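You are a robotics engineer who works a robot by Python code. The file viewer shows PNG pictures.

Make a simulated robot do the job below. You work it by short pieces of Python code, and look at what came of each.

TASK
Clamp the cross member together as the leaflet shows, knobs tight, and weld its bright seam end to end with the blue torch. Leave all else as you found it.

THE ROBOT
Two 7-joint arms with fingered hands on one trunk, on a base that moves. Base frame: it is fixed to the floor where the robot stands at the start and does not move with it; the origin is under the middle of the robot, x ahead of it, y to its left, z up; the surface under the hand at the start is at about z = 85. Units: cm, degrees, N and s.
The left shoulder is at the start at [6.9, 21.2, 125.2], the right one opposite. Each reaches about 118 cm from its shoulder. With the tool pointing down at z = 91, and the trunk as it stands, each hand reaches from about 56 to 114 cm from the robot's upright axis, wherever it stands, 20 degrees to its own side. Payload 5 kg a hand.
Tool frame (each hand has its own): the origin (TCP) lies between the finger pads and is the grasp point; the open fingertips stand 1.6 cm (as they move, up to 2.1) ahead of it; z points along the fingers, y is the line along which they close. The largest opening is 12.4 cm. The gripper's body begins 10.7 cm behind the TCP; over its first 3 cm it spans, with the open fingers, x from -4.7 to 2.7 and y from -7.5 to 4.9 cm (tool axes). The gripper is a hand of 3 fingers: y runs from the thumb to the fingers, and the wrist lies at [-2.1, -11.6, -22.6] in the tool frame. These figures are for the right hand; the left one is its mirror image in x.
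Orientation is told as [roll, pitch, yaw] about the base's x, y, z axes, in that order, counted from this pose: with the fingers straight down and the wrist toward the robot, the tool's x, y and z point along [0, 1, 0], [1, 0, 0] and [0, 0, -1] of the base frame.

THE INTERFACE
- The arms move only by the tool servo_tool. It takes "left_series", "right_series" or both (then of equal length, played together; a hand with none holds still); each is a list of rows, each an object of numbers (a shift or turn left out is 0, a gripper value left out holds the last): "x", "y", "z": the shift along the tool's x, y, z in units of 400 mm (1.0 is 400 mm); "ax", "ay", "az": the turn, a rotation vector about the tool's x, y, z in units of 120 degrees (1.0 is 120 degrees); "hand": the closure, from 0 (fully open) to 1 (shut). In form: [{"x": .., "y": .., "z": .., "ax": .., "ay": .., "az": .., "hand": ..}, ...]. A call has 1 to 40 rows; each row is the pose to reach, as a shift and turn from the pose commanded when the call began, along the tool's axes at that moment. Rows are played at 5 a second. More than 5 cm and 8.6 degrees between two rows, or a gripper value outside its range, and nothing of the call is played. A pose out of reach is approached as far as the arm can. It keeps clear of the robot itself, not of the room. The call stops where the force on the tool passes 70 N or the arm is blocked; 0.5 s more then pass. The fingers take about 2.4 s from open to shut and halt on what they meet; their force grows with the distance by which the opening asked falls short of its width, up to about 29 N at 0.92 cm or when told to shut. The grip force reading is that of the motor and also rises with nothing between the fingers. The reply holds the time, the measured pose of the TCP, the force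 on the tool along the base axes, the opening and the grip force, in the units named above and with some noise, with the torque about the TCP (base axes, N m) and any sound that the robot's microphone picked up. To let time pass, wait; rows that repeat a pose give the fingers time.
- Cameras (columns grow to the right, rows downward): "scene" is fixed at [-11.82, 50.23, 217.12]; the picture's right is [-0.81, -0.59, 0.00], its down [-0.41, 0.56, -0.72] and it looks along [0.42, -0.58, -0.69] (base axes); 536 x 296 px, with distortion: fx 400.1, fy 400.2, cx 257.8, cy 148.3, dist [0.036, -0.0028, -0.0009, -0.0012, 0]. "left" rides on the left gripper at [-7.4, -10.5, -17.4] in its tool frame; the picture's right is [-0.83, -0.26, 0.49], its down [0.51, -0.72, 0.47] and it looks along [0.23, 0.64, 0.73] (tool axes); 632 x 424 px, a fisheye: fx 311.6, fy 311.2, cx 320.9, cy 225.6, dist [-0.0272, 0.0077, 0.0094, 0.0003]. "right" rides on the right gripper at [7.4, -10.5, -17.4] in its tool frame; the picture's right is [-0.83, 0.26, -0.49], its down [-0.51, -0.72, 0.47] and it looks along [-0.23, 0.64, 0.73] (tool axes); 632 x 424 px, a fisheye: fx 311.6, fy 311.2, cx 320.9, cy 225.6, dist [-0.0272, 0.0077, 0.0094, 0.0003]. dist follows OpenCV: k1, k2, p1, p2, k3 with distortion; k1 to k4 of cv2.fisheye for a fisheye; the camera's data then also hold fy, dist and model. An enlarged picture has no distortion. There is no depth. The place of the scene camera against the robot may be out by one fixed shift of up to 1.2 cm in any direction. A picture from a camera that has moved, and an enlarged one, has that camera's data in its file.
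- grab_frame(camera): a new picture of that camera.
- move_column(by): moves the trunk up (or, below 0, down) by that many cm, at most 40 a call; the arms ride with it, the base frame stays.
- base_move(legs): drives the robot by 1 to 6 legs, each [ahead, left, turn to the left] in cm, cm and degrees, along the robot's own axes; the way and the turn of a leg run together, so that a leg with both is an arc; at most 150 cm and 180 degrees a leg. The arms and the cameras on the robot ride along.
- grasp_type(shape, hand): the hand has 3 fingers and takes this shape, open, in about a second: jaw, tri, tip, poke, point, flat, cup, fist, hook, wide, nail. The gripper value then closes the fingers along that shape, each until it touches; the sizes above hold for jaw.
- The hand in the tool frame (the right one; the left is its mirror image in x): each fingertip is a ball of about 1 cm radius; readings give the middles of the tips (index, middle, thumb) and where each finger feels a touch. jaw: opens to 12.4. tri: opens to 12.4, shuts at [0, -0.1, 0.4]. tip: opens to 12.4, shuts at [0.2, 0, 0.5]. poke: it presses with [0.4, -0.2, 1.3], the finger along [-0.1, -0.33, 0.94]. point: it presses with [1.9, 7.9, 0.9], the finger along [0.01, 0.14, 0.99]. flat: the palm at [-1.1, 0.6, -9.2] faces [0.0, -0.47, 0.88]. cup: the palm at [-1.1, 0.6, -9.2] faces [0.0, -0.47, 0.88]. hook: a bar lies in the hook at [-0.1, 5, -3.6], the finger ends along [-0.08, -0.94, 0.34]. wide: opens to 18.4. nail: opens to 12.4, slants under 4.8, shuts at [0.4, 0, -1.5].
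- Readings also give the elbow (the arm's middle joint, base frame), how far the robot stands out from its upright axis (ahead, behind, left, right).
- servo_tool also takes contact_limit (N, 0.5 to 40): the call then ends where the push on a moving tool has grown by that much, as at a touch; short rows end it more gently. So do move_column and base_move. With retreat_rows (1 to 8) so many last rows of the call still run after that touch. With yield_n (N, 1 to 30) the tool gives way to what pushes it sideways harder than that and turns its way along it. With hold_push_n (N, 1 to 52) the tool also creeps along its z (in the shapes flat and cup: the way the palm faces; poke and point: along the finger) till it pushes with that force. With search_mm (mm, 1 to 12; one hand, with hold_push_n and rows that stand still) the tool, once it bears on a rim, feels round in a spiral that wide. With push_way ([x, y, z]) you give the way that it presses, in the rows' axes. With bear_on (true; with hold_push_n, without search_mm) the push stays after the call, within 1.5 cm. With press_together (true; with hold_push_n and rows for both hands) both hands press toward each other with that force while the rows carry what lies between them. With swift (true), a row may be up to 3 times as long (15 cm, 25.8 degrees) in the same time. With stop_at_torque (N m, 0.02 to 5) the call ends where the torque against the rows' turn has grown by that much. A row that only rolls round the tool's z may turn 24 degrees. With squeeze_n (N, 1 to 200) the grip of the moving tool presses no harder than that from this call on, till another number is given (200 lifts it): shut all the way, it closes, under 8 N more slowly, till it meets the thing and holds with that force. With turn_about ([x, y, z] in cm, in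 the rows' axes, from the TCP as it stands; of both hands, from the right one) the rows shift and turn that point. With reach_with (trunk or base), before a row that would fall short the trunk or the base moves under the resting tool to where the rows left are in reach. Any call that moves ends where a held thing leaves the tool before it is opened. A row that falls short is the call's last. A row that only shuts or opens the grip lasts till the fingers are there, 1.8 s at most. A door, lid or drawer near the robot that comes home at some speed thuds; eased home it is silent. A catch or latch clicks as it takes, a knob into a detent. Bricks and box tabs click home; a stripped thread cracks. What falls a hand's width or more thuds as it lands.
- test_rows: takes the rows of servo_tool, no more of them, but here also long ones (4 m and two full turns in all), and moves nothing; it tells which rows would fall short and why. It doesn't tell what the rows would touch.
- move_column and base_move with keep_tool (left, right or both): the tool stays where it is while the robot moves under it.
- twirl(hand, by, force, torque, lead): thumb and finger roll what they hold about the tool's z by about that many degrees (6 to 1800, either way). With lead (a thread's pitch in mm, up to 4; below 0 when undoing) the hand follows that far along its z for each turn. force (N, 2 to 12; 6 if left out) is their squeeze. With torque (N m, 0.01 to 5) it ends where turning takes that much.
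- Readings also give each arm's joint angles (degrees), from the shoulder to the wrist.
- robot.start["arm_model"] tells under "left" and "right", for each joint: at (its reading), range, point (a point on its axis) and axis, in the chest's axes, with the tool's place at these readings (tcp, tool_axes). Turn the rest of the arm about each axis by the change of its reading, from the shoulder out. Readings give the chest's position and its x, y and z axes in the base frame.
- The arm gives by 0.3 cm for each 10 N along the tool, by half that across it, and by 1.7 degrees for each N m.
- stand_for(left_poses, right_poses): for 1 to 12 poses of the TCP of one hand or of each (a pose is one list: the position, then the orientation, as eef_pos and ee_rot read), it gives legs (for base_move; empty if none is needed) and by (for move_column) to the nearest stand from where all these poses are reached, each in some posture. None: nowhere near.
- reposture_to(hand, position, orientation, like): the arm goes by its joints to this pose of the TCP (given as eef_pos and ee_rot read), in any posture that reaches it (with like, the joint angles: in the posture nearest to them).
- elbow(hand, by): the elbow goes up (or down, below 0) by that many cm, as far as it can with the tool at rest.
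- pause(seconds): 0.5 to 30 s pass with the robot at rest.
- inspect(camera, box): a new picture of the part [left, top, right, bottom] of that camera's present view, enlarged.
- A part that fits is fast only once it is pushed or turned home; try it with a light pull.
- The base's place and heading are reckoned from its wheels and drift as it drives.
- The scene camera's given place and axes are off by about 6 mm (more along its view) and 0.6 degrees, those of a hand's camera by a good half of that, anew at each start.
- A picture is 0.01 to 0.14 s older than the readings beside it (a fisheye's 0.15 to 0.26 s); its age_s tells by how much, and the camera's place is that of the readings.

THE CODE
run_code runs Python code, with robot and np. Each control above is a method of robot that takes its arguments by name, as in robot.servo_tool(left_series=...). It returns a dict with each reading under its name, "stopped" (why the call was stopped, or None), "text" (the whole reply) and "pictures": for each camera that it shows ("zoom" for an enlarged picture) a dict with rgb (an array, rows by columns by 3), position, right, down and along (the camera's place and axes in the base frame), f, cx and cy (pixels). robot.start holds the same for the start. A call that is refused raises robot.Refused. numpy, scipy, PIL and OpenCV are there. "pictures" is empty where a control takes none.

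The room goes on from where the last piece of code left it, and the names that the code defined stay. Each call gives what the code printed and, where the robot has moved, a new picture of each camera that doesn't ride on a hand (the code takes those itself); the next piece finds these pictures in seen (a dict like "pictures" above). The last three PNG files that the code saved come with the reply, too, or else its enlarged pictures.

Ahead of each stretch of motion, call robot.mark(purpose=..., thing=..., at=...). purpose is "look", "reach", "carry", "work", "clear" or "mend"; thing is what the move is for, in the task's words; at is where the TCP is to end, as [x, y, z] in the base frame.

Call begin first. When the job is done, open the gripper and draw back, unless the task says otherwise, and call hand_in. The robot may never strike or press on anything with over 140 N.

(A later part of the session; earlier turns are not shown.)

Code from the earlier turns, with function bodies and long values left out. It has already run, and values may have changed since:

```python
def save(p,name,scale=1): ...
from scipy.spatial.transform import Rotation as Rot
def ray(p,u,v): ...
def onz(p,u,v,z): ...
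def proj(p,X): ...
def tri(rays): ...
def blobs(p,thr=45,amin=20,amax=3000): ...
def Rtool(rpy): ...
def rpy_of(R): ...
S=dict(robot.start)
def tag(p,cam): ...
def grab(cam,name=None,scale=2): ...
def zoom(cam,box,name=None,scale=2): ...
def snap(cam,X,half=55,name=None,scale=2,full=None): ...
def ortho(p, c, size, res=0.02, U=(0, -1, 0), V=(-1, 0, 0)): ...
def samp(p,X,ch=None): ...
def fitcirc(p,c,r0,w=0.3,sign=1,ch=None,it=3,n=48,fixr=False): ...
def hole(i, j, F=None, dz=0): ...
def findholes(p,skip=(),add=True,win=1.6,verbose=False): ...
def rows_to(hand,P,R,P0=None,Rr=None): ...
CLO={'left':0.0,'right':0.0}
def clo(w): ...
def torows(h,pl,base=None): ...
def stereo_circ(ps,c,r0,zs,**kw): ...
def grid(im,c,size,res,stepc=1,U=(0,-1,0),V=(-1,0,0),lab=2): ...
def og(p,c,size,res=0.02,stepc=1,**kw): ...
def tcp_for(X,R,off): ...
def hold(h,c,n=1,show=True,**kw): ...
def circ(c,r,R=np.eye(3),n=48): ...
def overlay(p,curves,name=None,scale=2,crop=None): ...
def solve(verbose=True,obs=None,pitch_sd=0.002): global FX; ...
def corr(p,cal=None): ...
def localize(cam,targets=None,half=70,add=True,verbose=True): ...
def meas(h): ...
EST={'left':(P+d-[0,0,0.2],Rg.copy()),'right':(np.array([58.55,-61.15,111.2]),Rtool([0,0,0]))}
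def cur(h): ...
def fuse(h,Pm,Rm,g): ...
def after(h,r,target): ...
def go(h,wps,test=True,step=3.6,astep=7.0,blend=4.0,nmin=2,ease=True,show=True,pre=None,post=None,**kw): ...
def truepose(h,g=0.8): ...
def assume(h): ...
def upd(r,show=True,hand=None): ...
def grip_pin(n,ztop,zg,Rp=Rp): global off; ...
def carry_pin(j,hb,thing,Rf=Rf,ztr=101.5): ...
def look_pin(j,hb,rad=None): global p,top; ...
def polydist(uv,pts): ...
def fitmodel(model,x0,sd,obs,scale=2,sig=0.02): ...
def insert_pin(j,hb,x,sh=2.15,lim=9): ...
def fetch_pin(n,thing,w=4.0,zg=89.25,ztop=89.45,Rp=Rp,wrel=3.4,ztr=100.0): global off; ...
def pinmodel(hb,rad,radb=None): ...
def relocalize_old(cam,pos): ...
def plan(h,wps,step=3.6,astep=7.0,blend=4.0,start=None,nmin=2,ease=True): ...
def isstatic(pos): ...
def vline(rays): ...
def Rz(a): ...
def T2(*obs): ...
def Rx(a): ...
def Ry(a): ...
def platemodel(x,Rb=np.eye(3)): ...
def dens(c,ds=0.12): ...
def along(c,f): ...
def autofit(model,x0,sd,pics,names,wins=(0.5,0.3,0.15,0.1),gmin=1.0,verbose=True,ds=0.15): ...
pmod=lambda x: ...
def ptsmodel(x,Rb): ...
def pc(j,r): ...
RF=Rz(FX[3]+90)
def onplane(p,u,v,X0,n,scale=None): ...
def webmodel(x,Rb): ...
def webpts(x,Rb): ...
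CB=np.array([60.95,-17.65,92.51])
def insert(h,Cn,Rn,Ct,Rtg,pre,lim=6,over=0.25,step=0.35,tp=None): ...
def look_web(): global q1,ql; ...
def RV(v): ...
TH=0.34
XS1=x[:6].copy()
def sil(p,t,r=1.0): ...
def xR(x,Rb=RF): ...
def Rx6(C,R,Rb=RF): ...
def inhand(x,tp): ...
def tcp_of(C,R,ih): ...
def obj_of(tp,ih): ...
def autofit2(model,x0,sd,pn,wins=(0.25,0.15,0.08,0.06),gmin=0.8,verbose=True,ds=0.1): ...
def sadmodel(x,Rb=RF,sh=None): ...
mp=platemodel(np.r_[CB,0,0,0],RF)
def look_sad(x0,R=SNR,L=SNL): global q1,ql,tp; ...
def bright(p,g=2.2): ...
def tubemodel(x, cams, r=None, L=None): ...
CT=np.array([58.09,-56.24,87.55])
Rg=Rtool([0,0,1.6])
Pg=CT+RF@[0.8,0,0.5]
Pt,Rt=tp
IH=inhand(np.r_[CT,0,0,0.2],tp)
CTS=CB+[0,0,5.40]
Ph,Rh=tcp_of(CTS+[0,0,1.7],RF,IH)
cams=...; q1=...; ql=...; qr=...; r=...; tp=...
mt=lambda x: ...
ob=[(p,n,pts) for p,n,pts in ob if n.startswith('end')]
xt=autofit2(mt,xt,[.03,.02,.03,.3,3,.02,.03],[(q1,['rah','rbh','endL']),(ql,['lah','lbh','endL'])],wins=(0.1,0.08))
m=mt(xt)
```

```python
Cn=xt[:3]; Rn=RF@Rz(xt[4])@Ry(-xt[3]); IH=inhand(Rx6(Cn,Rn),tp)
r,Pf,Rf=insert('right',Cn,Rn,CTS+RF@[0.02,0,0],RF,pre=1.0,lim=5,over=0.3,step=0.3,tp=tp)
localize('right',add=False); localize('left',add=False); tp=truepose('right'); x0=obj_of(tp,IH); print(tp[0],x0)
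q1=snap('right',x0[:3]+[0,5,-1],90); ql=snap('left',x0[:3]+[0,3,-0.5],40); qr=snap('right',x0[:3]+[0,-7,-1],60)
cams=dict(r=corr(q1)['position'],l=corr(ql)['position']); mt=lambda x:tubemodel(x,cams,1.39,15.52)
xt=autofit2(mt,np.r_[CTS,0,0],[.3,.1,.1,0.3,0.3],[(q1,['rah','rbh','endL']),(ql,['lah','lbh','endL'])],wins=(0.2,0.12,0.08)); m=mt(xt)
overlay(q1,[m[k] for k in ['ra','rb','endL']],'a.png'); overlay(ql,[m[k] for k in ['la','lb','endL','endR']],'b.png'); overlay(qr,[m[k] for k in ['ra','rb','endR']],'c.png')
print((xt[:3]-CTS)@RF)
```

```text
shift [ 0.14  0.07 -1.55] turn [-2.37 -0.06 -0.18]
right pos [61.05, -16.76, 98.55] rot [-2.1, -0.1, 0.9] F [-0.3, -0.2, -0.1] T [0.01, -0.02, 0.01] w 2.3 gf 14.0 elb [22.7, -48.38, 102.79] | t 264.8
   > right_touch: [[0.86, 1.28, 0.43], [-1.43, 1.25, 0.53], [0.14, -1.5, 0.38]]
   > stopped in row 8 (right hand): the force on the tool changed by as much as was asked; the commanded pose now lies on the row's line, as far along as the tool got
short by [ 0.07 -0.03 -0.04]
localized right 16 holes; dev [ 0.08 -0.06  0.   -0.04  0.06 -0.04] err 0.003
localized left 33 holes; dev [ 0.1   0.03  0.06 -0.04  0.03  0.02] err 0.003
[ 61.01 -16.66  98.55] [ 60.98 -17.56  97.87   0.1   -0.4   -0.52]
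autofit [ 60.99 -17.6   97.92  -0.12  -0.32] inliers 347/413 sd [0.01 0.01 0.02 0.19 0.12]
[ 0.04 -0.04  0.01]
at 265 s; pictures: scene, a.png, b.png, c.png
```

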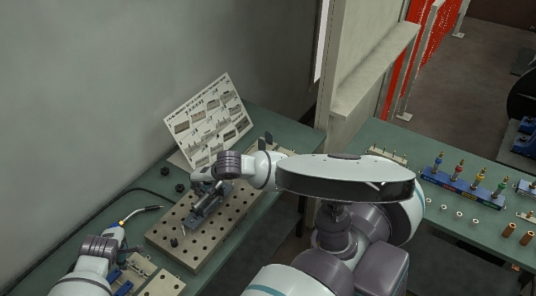

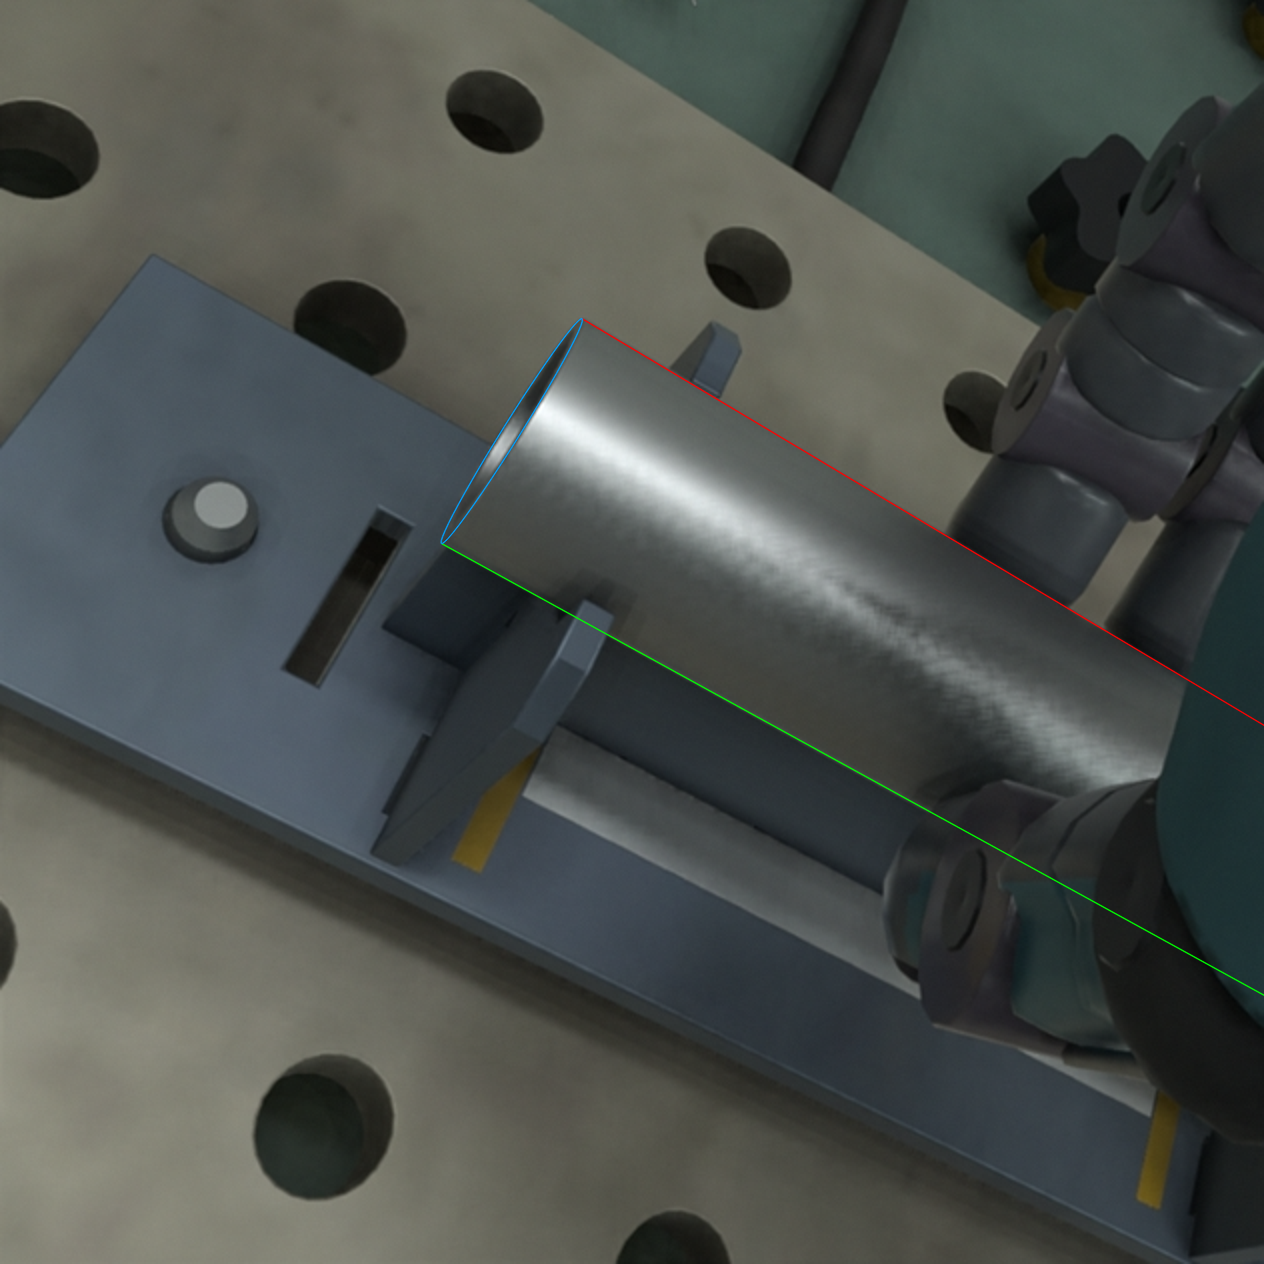

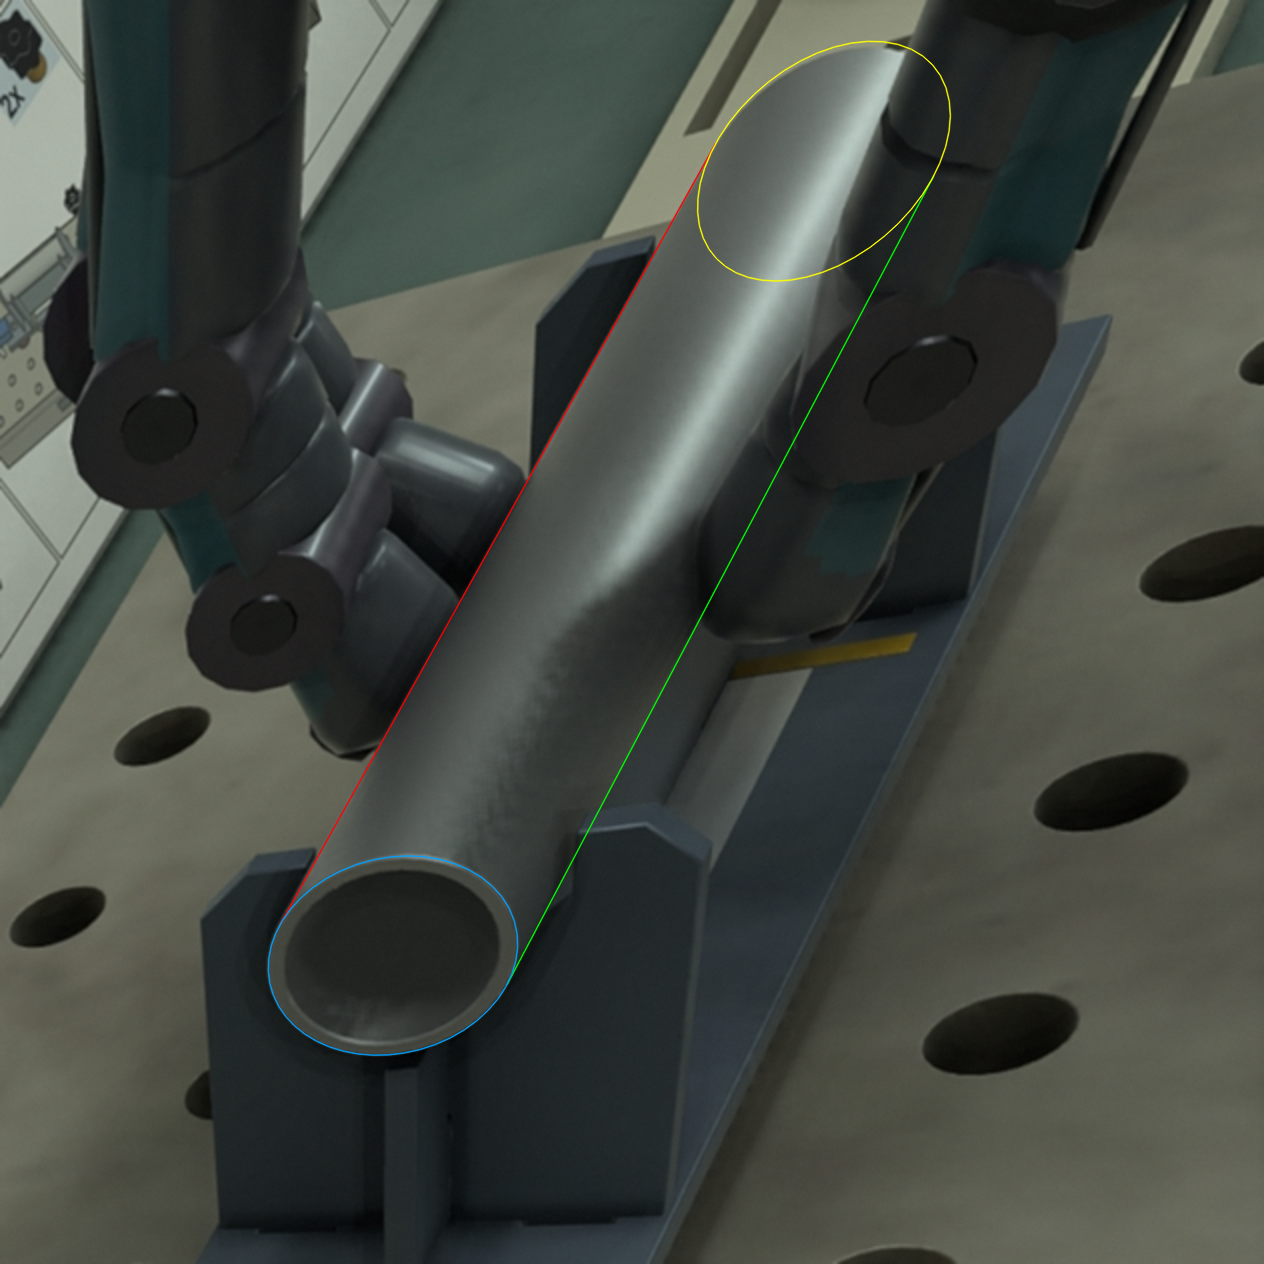

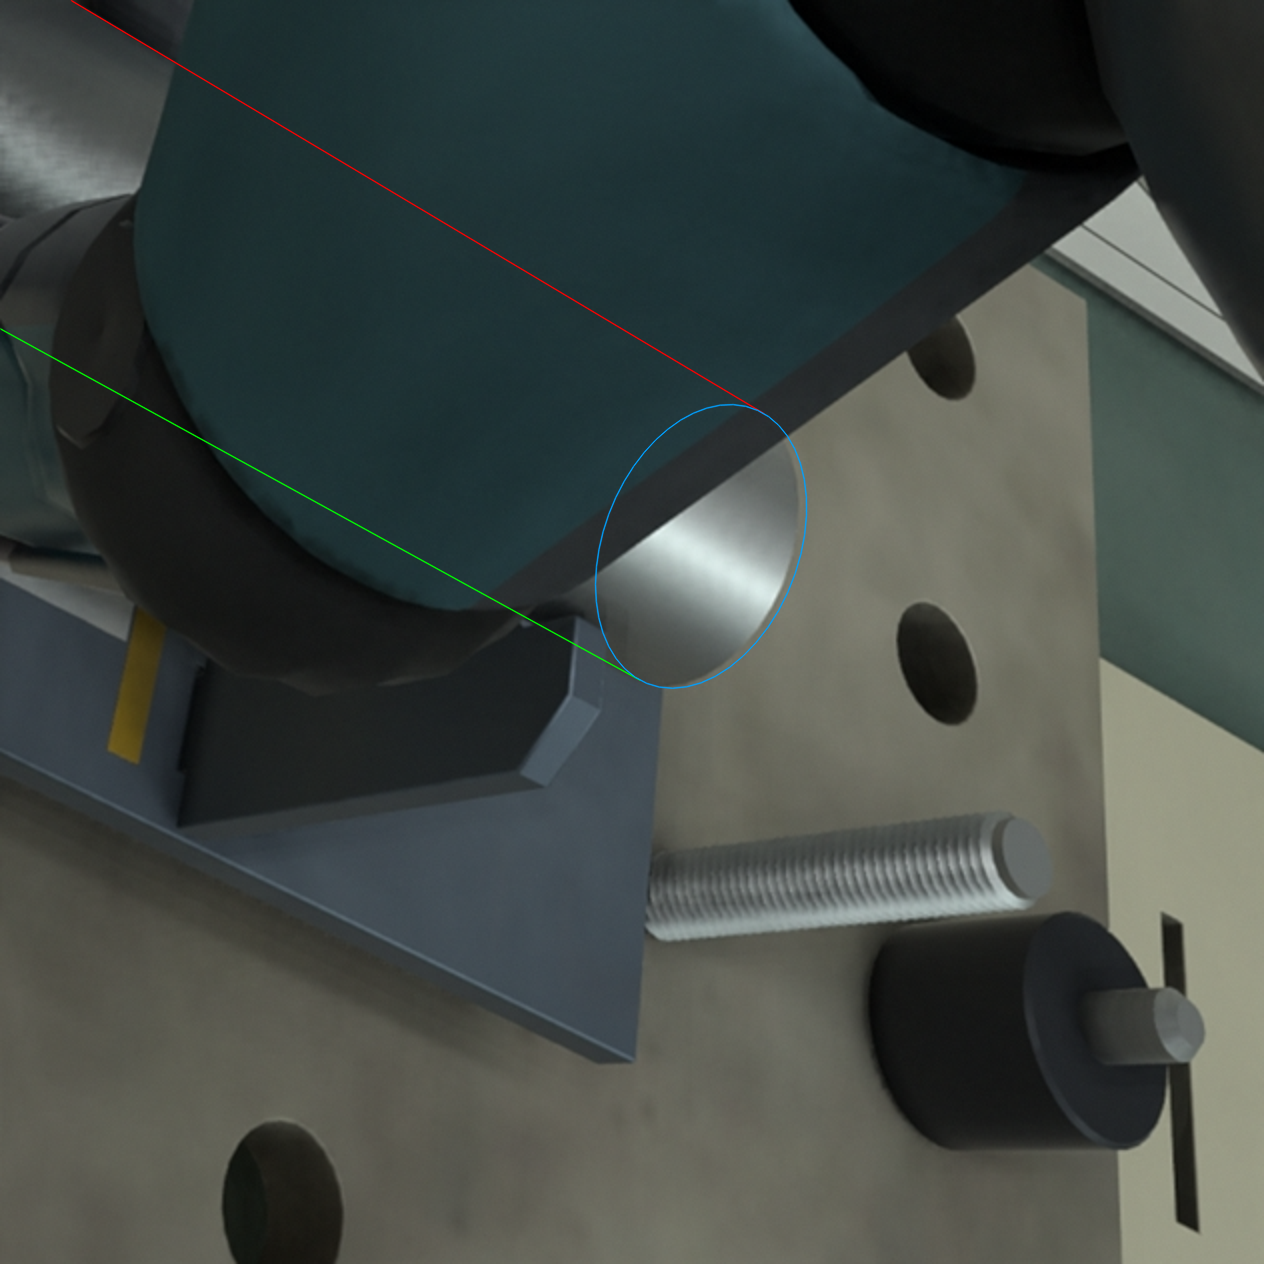

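```python
EST['right']=tp; R=tp[1]
robot.mark(purpose='clear',thing='tube',at=[61,-17,101.8])
r=go('right',[(tp[0]+[0,0,2.8],R,clo(5.6))],pre=[clo(4.4)]*2,step=2.2,ease=False)
Rg=Rtool([0,0,1.5]); CE1=XS1[:3]+RF@[-11.6,0,0]; CE2=XS1[:3]+RF@[-17.4,0,0]
robot.mark(purpose='reach',thing='first end plate',at=list(map(float,CE1+[0,0,6])))
r=go('right',[([61.5,-22,102.6],Rg,clo(8)),([63.3,-40,101.5],Rg,clo(11)),(CE1+[0,0,10.8],Rg,clo(12))],step=3.6,blend=4)
r=upd(robot.grasp_type(shape='tip',hand='right'),hand='right'); CLO['right']=0.0
localize('right',add=False); localize('left',add=False); tp=truepose('right'); print(tp[0])
q1=snap('right',CE1+[0,0,4],50,'a.png'); ql=snap('left',CE1+[0,0,4.5],22,'b.png'); snap('left',CTS+[0,3,-1.5],45,'c.png');
```

```text
right pos [61.09, -16.76, 101.28] rot [-2.1, -0.1, 0.9] F [0.0, -0.8, 0.6] T [-0.02, 0.01, -0.01] w 5.36 gf 0.1 elb [23.98, -47.72, 103.19] | t 267.1
right pos [65.2, -58.92, 96.92] rot [-0.3, 0.1, 1.5] F [0.3, 0.7, 0.4] T [0.01, 0.01, 0.0] w 11.75 gf 0.1 elb [9.39, -63.01, 115.15] | t 271.0
right pos [65.19, -58.92, 96.94] rot [-0.3, 0.1, 1.5] F [-0.1, 0.7, -0.3] T [0.02, 0.0, 0.02] w 12.34 gf 0.0 elb [9.39, -63.01, 115.15] | t 271.9
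localized right 6 holes; dev [ 0.01 -0.03 -0.06 -0.06  0.09 -0.08] err 0.002
localized left 35 holes; dev [ 0.09  0.01  0.03 -0.04  0.03  0.02] err 0.003
[ 65.19 -58.87  97.  ]
at 272 s; pictures: scene, a.png, b.png, c.png
```

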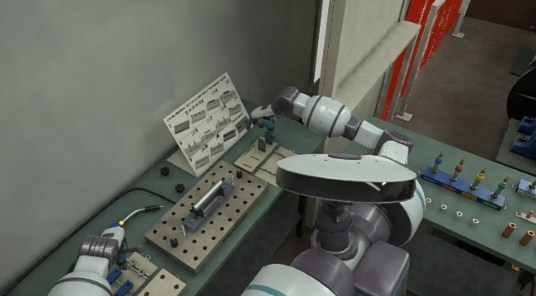

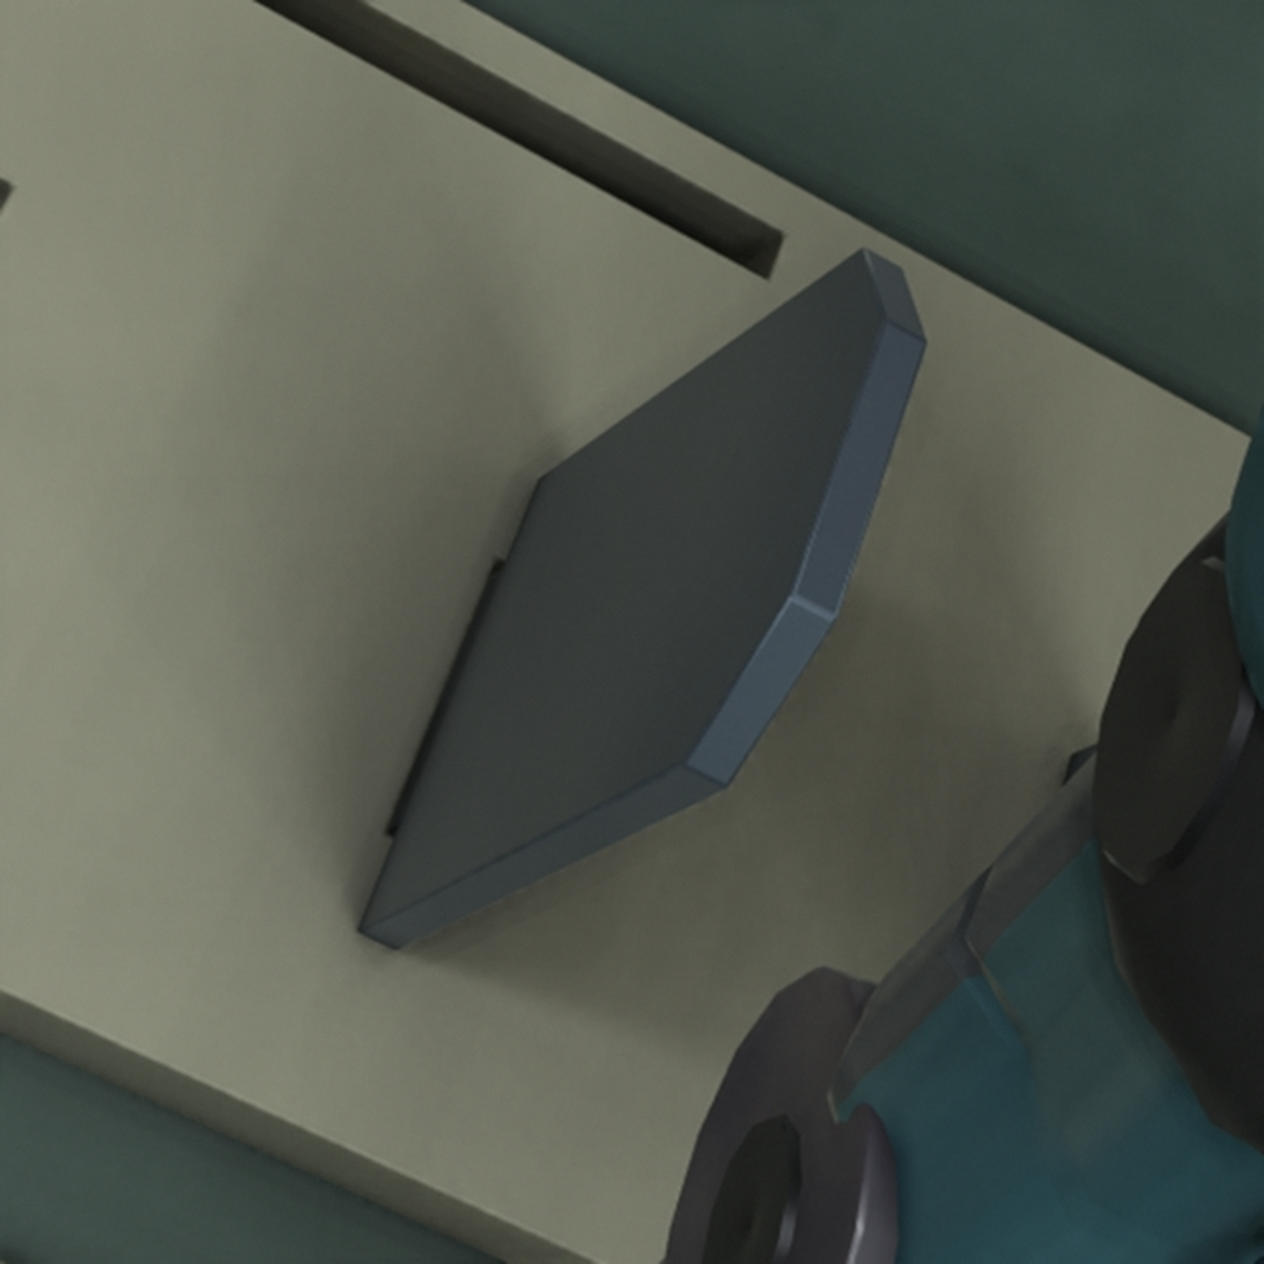

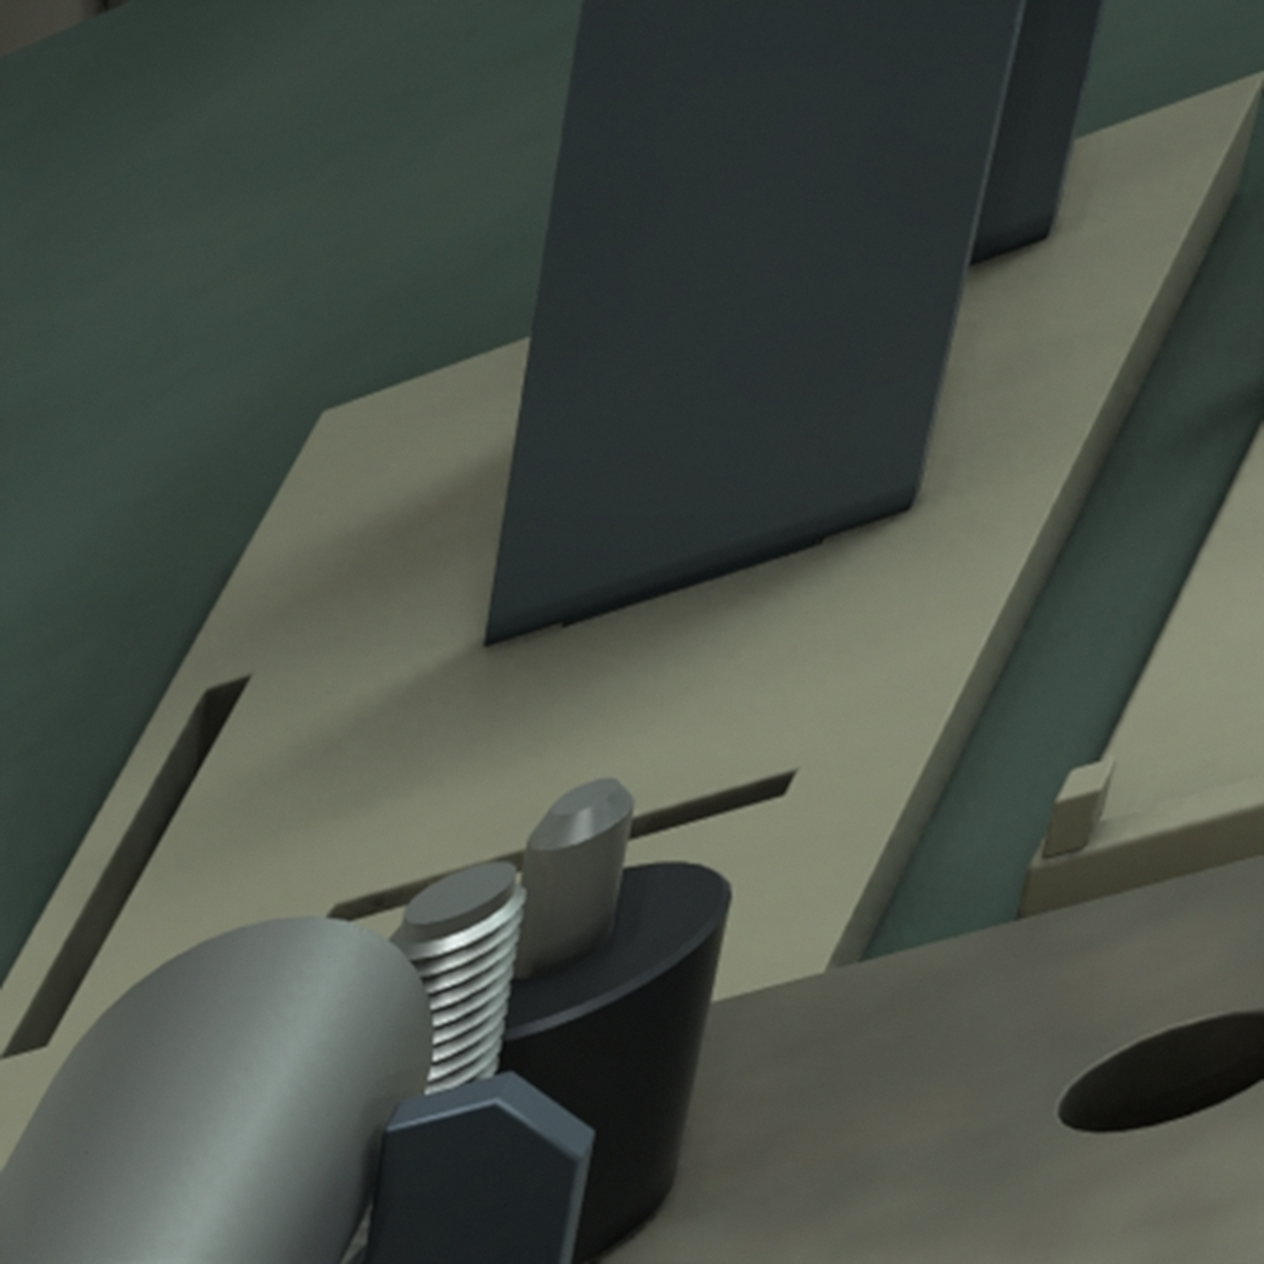

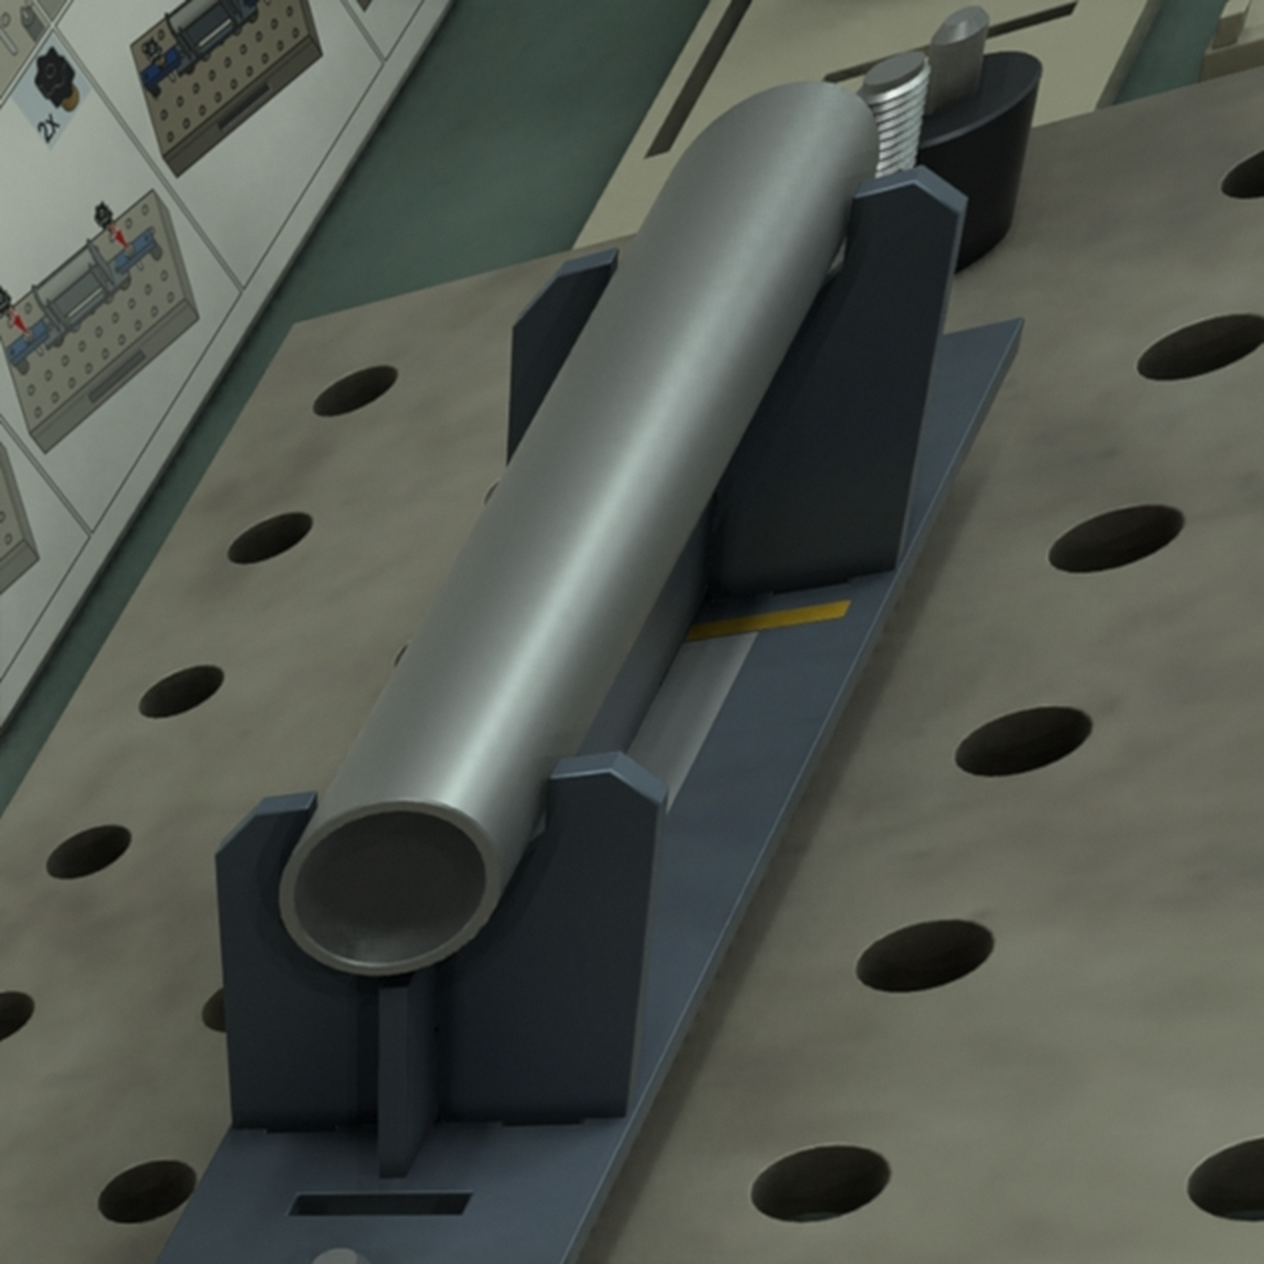

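```python
EH=np.array([2.12,7.35,0.9])
def endmodel(x,Rb=RF,sh=None):
    W_,H,c_=EH if sh is None else sh
    R=Rot.from_rotvec(np.radians(x[3:6])).as_matrix()@Rb; c=np.array(x[:3]); Wd=lambda pts:c+np.array(pts,float)@R.T
    m={}
    for u,f in ((TH/2,'L'),(-TH/2,'R')):
        for s,n in ((1,'f'),(-1,'b')):
            pts=[(W_,0),(W_,H-c_),(W_-c_,H)]
            for k,(v,w) in enumerate(pts): m[f+n+str(k)]=Wd([(u,s*v,w)])
            m[f+n+'side']=Wd([(u,s*W_,0.1),(u,s*W_,4.3)]); m[f+n+'low']=Wd([(u,s*W_,0.1),(u,s*W_,1.8)]); m[f+n+'top']=Wd([(u,s*v,w) for v,w in pts[1:3]]+[(u,0,H)])
            m[f+n+'foot']=Wd([(u,s*v,w) for v,w in [(W_,0),(1.17,0),(1.17,-0.55),(0,-0.55)]]); m[f+n+'sh']=Wd([(u,s*W_,0),(u,s*1.25,0)])
    return m
ob=[(q1,n,[p]) for n,p in dict(Lf0=(358,930),Rf0=(396,949),Lf1=(686,763),Rf1=(725,786),Lf2=(793,596),Rf2=(836,617),Lb2=(889,319),Rb2=(927,342),Lb1=(864,249),Rb1=(901,267),Lb0=(540,479)).items()]
ob+=[(ql,'Lb0',[(485,645)]),(ql,'Lf0',[(912,509)])]
x=fitmodel(lambda x:endmodel(x[:6],RF,x[6:]),np.r_[CE1,0,0,0,EH],[.5,.5,.03,0.2,0.2,3,.2,.2,.2],ob)
EH=x[6:].copy(); XE1=x[:6].copy()
EST['right']=tp
XF=np.array([-0.05,0,0.45]); Rg=Rtool([0,0,1.45+XE1[5]]); Pg=tcp_for(XE1[:3]+[0,0,5.45],Rg,XF); print(Pg)
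r=go('right',[(Pg+[0,0,2.3],Rg,clo(7.4)),(Pg,Rg,clo(5.7))],step=2.0,blend=1.5)
ENR=['Lbside','Lftop','Rftop','Lbtop','Rbtop','Lflow','Rflow']
localize('right',add=False); tp=truepose('right'); q1=snap('right',XE1[:3]+[0,0,4.5],85)
x=autofit2(endmodel,XE1,[.3,.3,.03,0.3,0.3,2],[(q1,ENR)],wins=(0.2,0.12,0.08,0.06)); m=endmodel(x); overlay(q1,[m[k] for k in ENR],'a.png')
ih=inhand(x,tp); print('pinch point in tool',ih[0]+ih[1]@[0,0,5.45], rpy_of(tp[1])[2]-1.43-x[5],S['right_fingertips'])
```

```text
fit [ 64.93 -58.99  86.12  -0.06   0.01   0.03   2.08   7.44   0.99] +- [0.01 0.01 0.01 0.11 0.12 0.2  0.   0.03 0.01] res [0.04, 0.02, 0.01, 0.01, 0.0, 0.0, 0.01, 0.01, 0.01, 0.01, 0.02, 0.01, 0.04]
[ 64.93 -58.94  92.02]
right pos [64.75, -59.04, 91.92] rot [-0.3, 0.1, 1.5] F [0.0, 0.0, -1.4] T [-0.02, -0.02, 0.05] w 5.75 gf 0.0 elb [9.24, -62.6, 113.28] | t 274.3
localized right 5 holes; dev [-0.02  0.07 -0.03 -0.08  0.07 -0.03] err 0.003
autofit [ 64.93 -59.02  86.13  -0.14   0.05   0.42] inliers 166/172 sd [0.04 0.03 0.03 0.18 0.26 0.21]
pinch point in tool [0.03 0.09 0.38] -0.313846554579619 [[0.1, 3.78, 0.48], [-1.26, -0.4, -5.67], [-0.02, -3.85, 0.46]]
at 274 s; pictures: scene, a.png
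```

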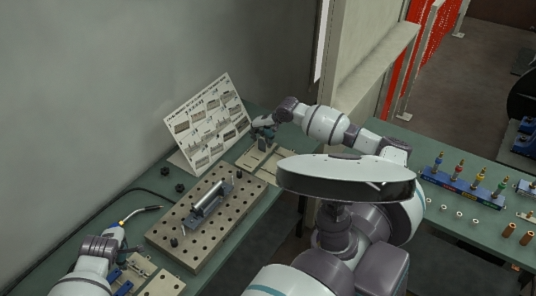

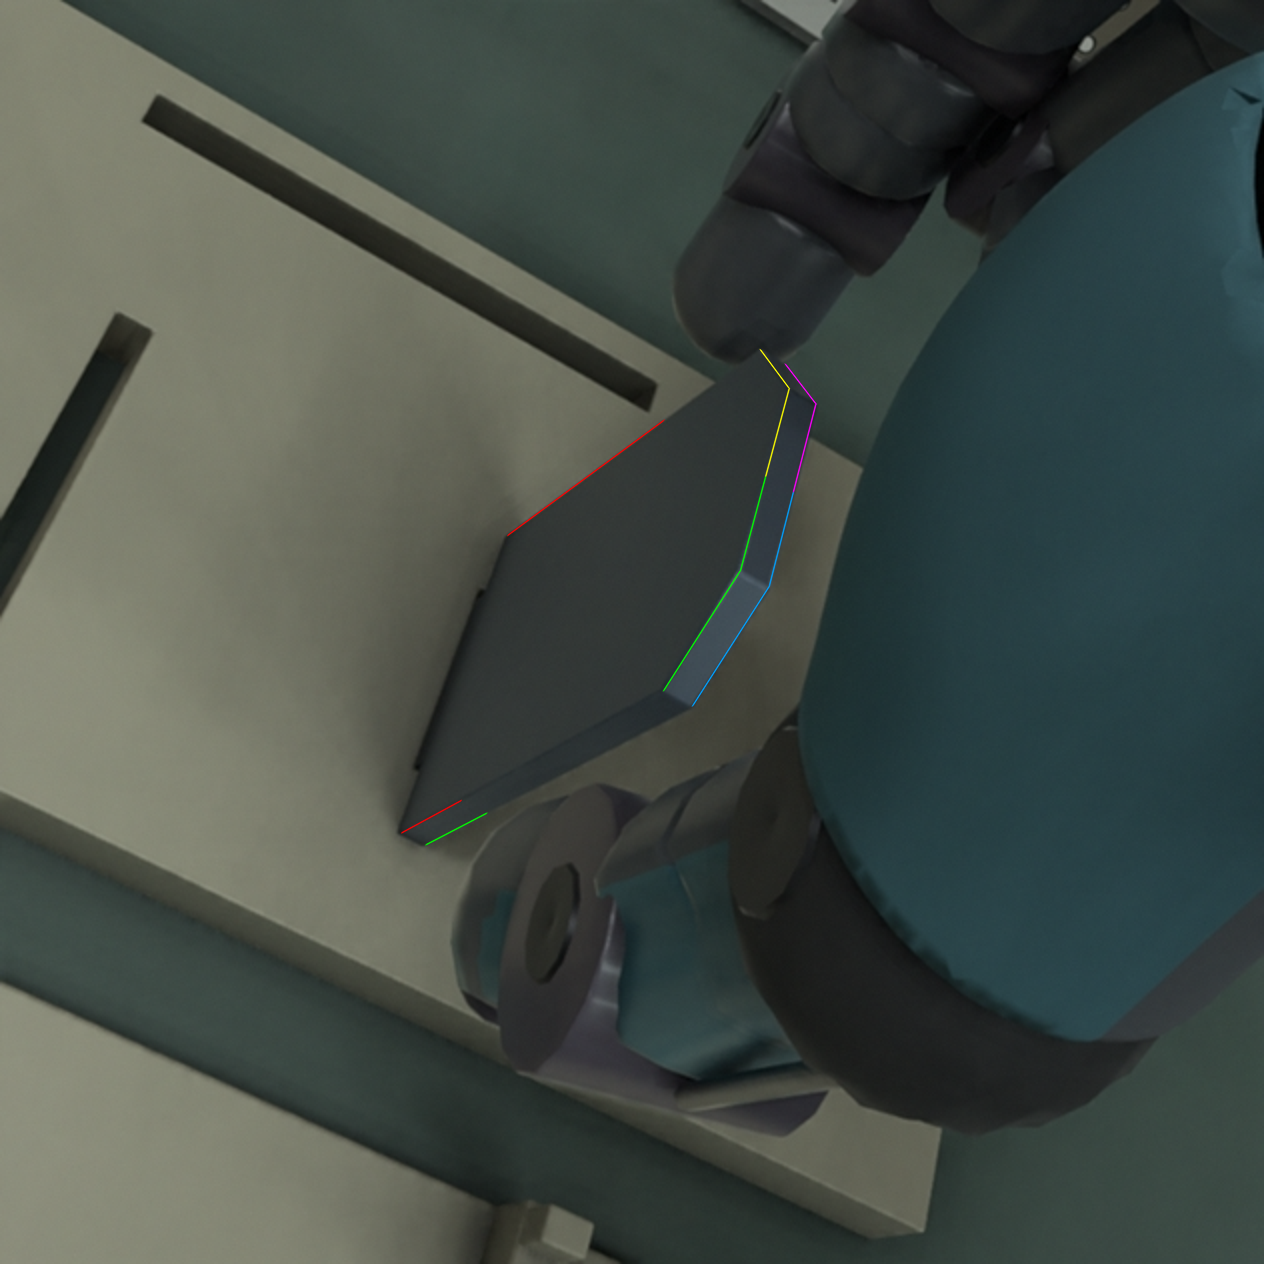

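```python
EST['right']=tp
r=hold('right',clo(5.0),1,show=False) if False else None
rows=[{'hand':clo(5.0)}]+[{'hand':1.0}]*4
r=upd(robot.servo_tool(right_series=rows,squeeze_n=8),hand='right'); CLO['right']=1.0
localize('right',add=False); tp=truepose('right'); q1=snap('right',XE1[:3]+[0,0,4.5],85)
x=autofit2(endmodel,x,[.3,.3,.03,1,1,2],[(q1,ENR)],wins=(0.12,0.08,0.06)); IH=inhand(x,tp); print('in hand',IH[0])
CE={s:CB+RF@[s*8.1,0,0] for s in (1,-1)}
if r['stopped'] is None and 3.4<S['right_gripper_width']<4.1:
    EST['right']=tp; Pt,Rt=tp
    Ph,Rh=tcp_of(CE[-1]+RF@[-0.3,0,1.0],RF,IH); print(Ph,rpy_of(Rh))
    robot.mark(purpose='carry',thing='first end plate',at=list(map(float,Ph+[0,0.3,-1.0])))
    r=go('right',[(Pt+[0,0,1.3],Rt)],step=0.6,ease=False)
    if r['stopped'] is None and S['right_gripper_width']>3.4:
        r=go('right',[([Pt[0],Pt[1],98.5],Rt),([63,-42,103.6],Rh),(Ph+[0,-1.2,4.2],Rh),(Ph+[0,-0.3,1.5],Rh),(Ph,Rh)],step=2.5,blend=2)
        localize('right',add=False); localize('left',add=False); tp=truepose('right'); x0=obj_of(tp,IH); print(x0)
        q1=snap('right',x0[:3]+[0,0,3.5],80); ql=snap('left',x0[:3]+[0,0,4],35); m=endmodel(x0)
        overlay(bright(q1,1.7),[m[k] for k in ENR+['Lffoot']]+[mp['endm']],'a.png'); overlay(bright(ql,1.7),[m[k] for k in ['Lftop','Rftop','Lbtop','Rbtop','Lbside','Rfside']],'b.png')
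```

```text
right pos [64.76, -59.03, 91.94] rot [-0.3, 0.1, 1.5] F [0.34, 0.07, 0.02] T [0.03, -0.01, 0.01] w 3.67 gf 8.3 elb [9.24, -62.6, 113.28] | t 276.4
   > right_touch: [[0.15, 2.1, 0.45], -, [0.04, -2.04, 0.38]]
localized right 5 holes; dev [-0.02  0.07 -0.01 -0.06  0.05 -0.03] err 0.003
autofit [ 64.97 -59.03  86.13  -0.03   0.03   1.6 ] inliers 165/169 sd [0.07 0.05 0.03 0.39 0.63 0.29]
in hand [0.02 0.12 5.82]
[ 61.05 -26.04  99.33] [-0.23  0.01 -0.07]
right pos [64.84, -59.1, 93.27] rot [0.1, 0.2, 1.6] F [-0.7, 0.0, -1.4] T [0.0, -0.01, 0.05] w 3.61 gf 7.8 elb [9.15, -62.61, 113.5] | t 277.5
   > right_touch: [[0.14, 2.12, 0.58], -, [0.0, -2.1, 0.46]]
right pos [60.87, -26.09, 99.51] rot [0.0, 0.0, -0.1] F [-0.3, -0.4, -0.8] T [-0.06, 0.0, 0.01] w 3.69 gf 7.6 elb [17.44, -54.78, 106.41] | t 282.2
   > right_touch: [[0.14, 2.12, 0.5], -, [0.02, -2.04, 0.4]]
localized right 21 holes; dev [-0.04 -0.01 -0.18  0.03  0.24 -0.02] err 0.002
localized left 34 holes; dev [ 0.11  0.01  0.03 -0.04  0.04  0.01] err 0.004
[ 60.97 -26.02  93.83   0.46   0.02  -0.01]
at 282 s; pictures: scene, a.png, b.png
```

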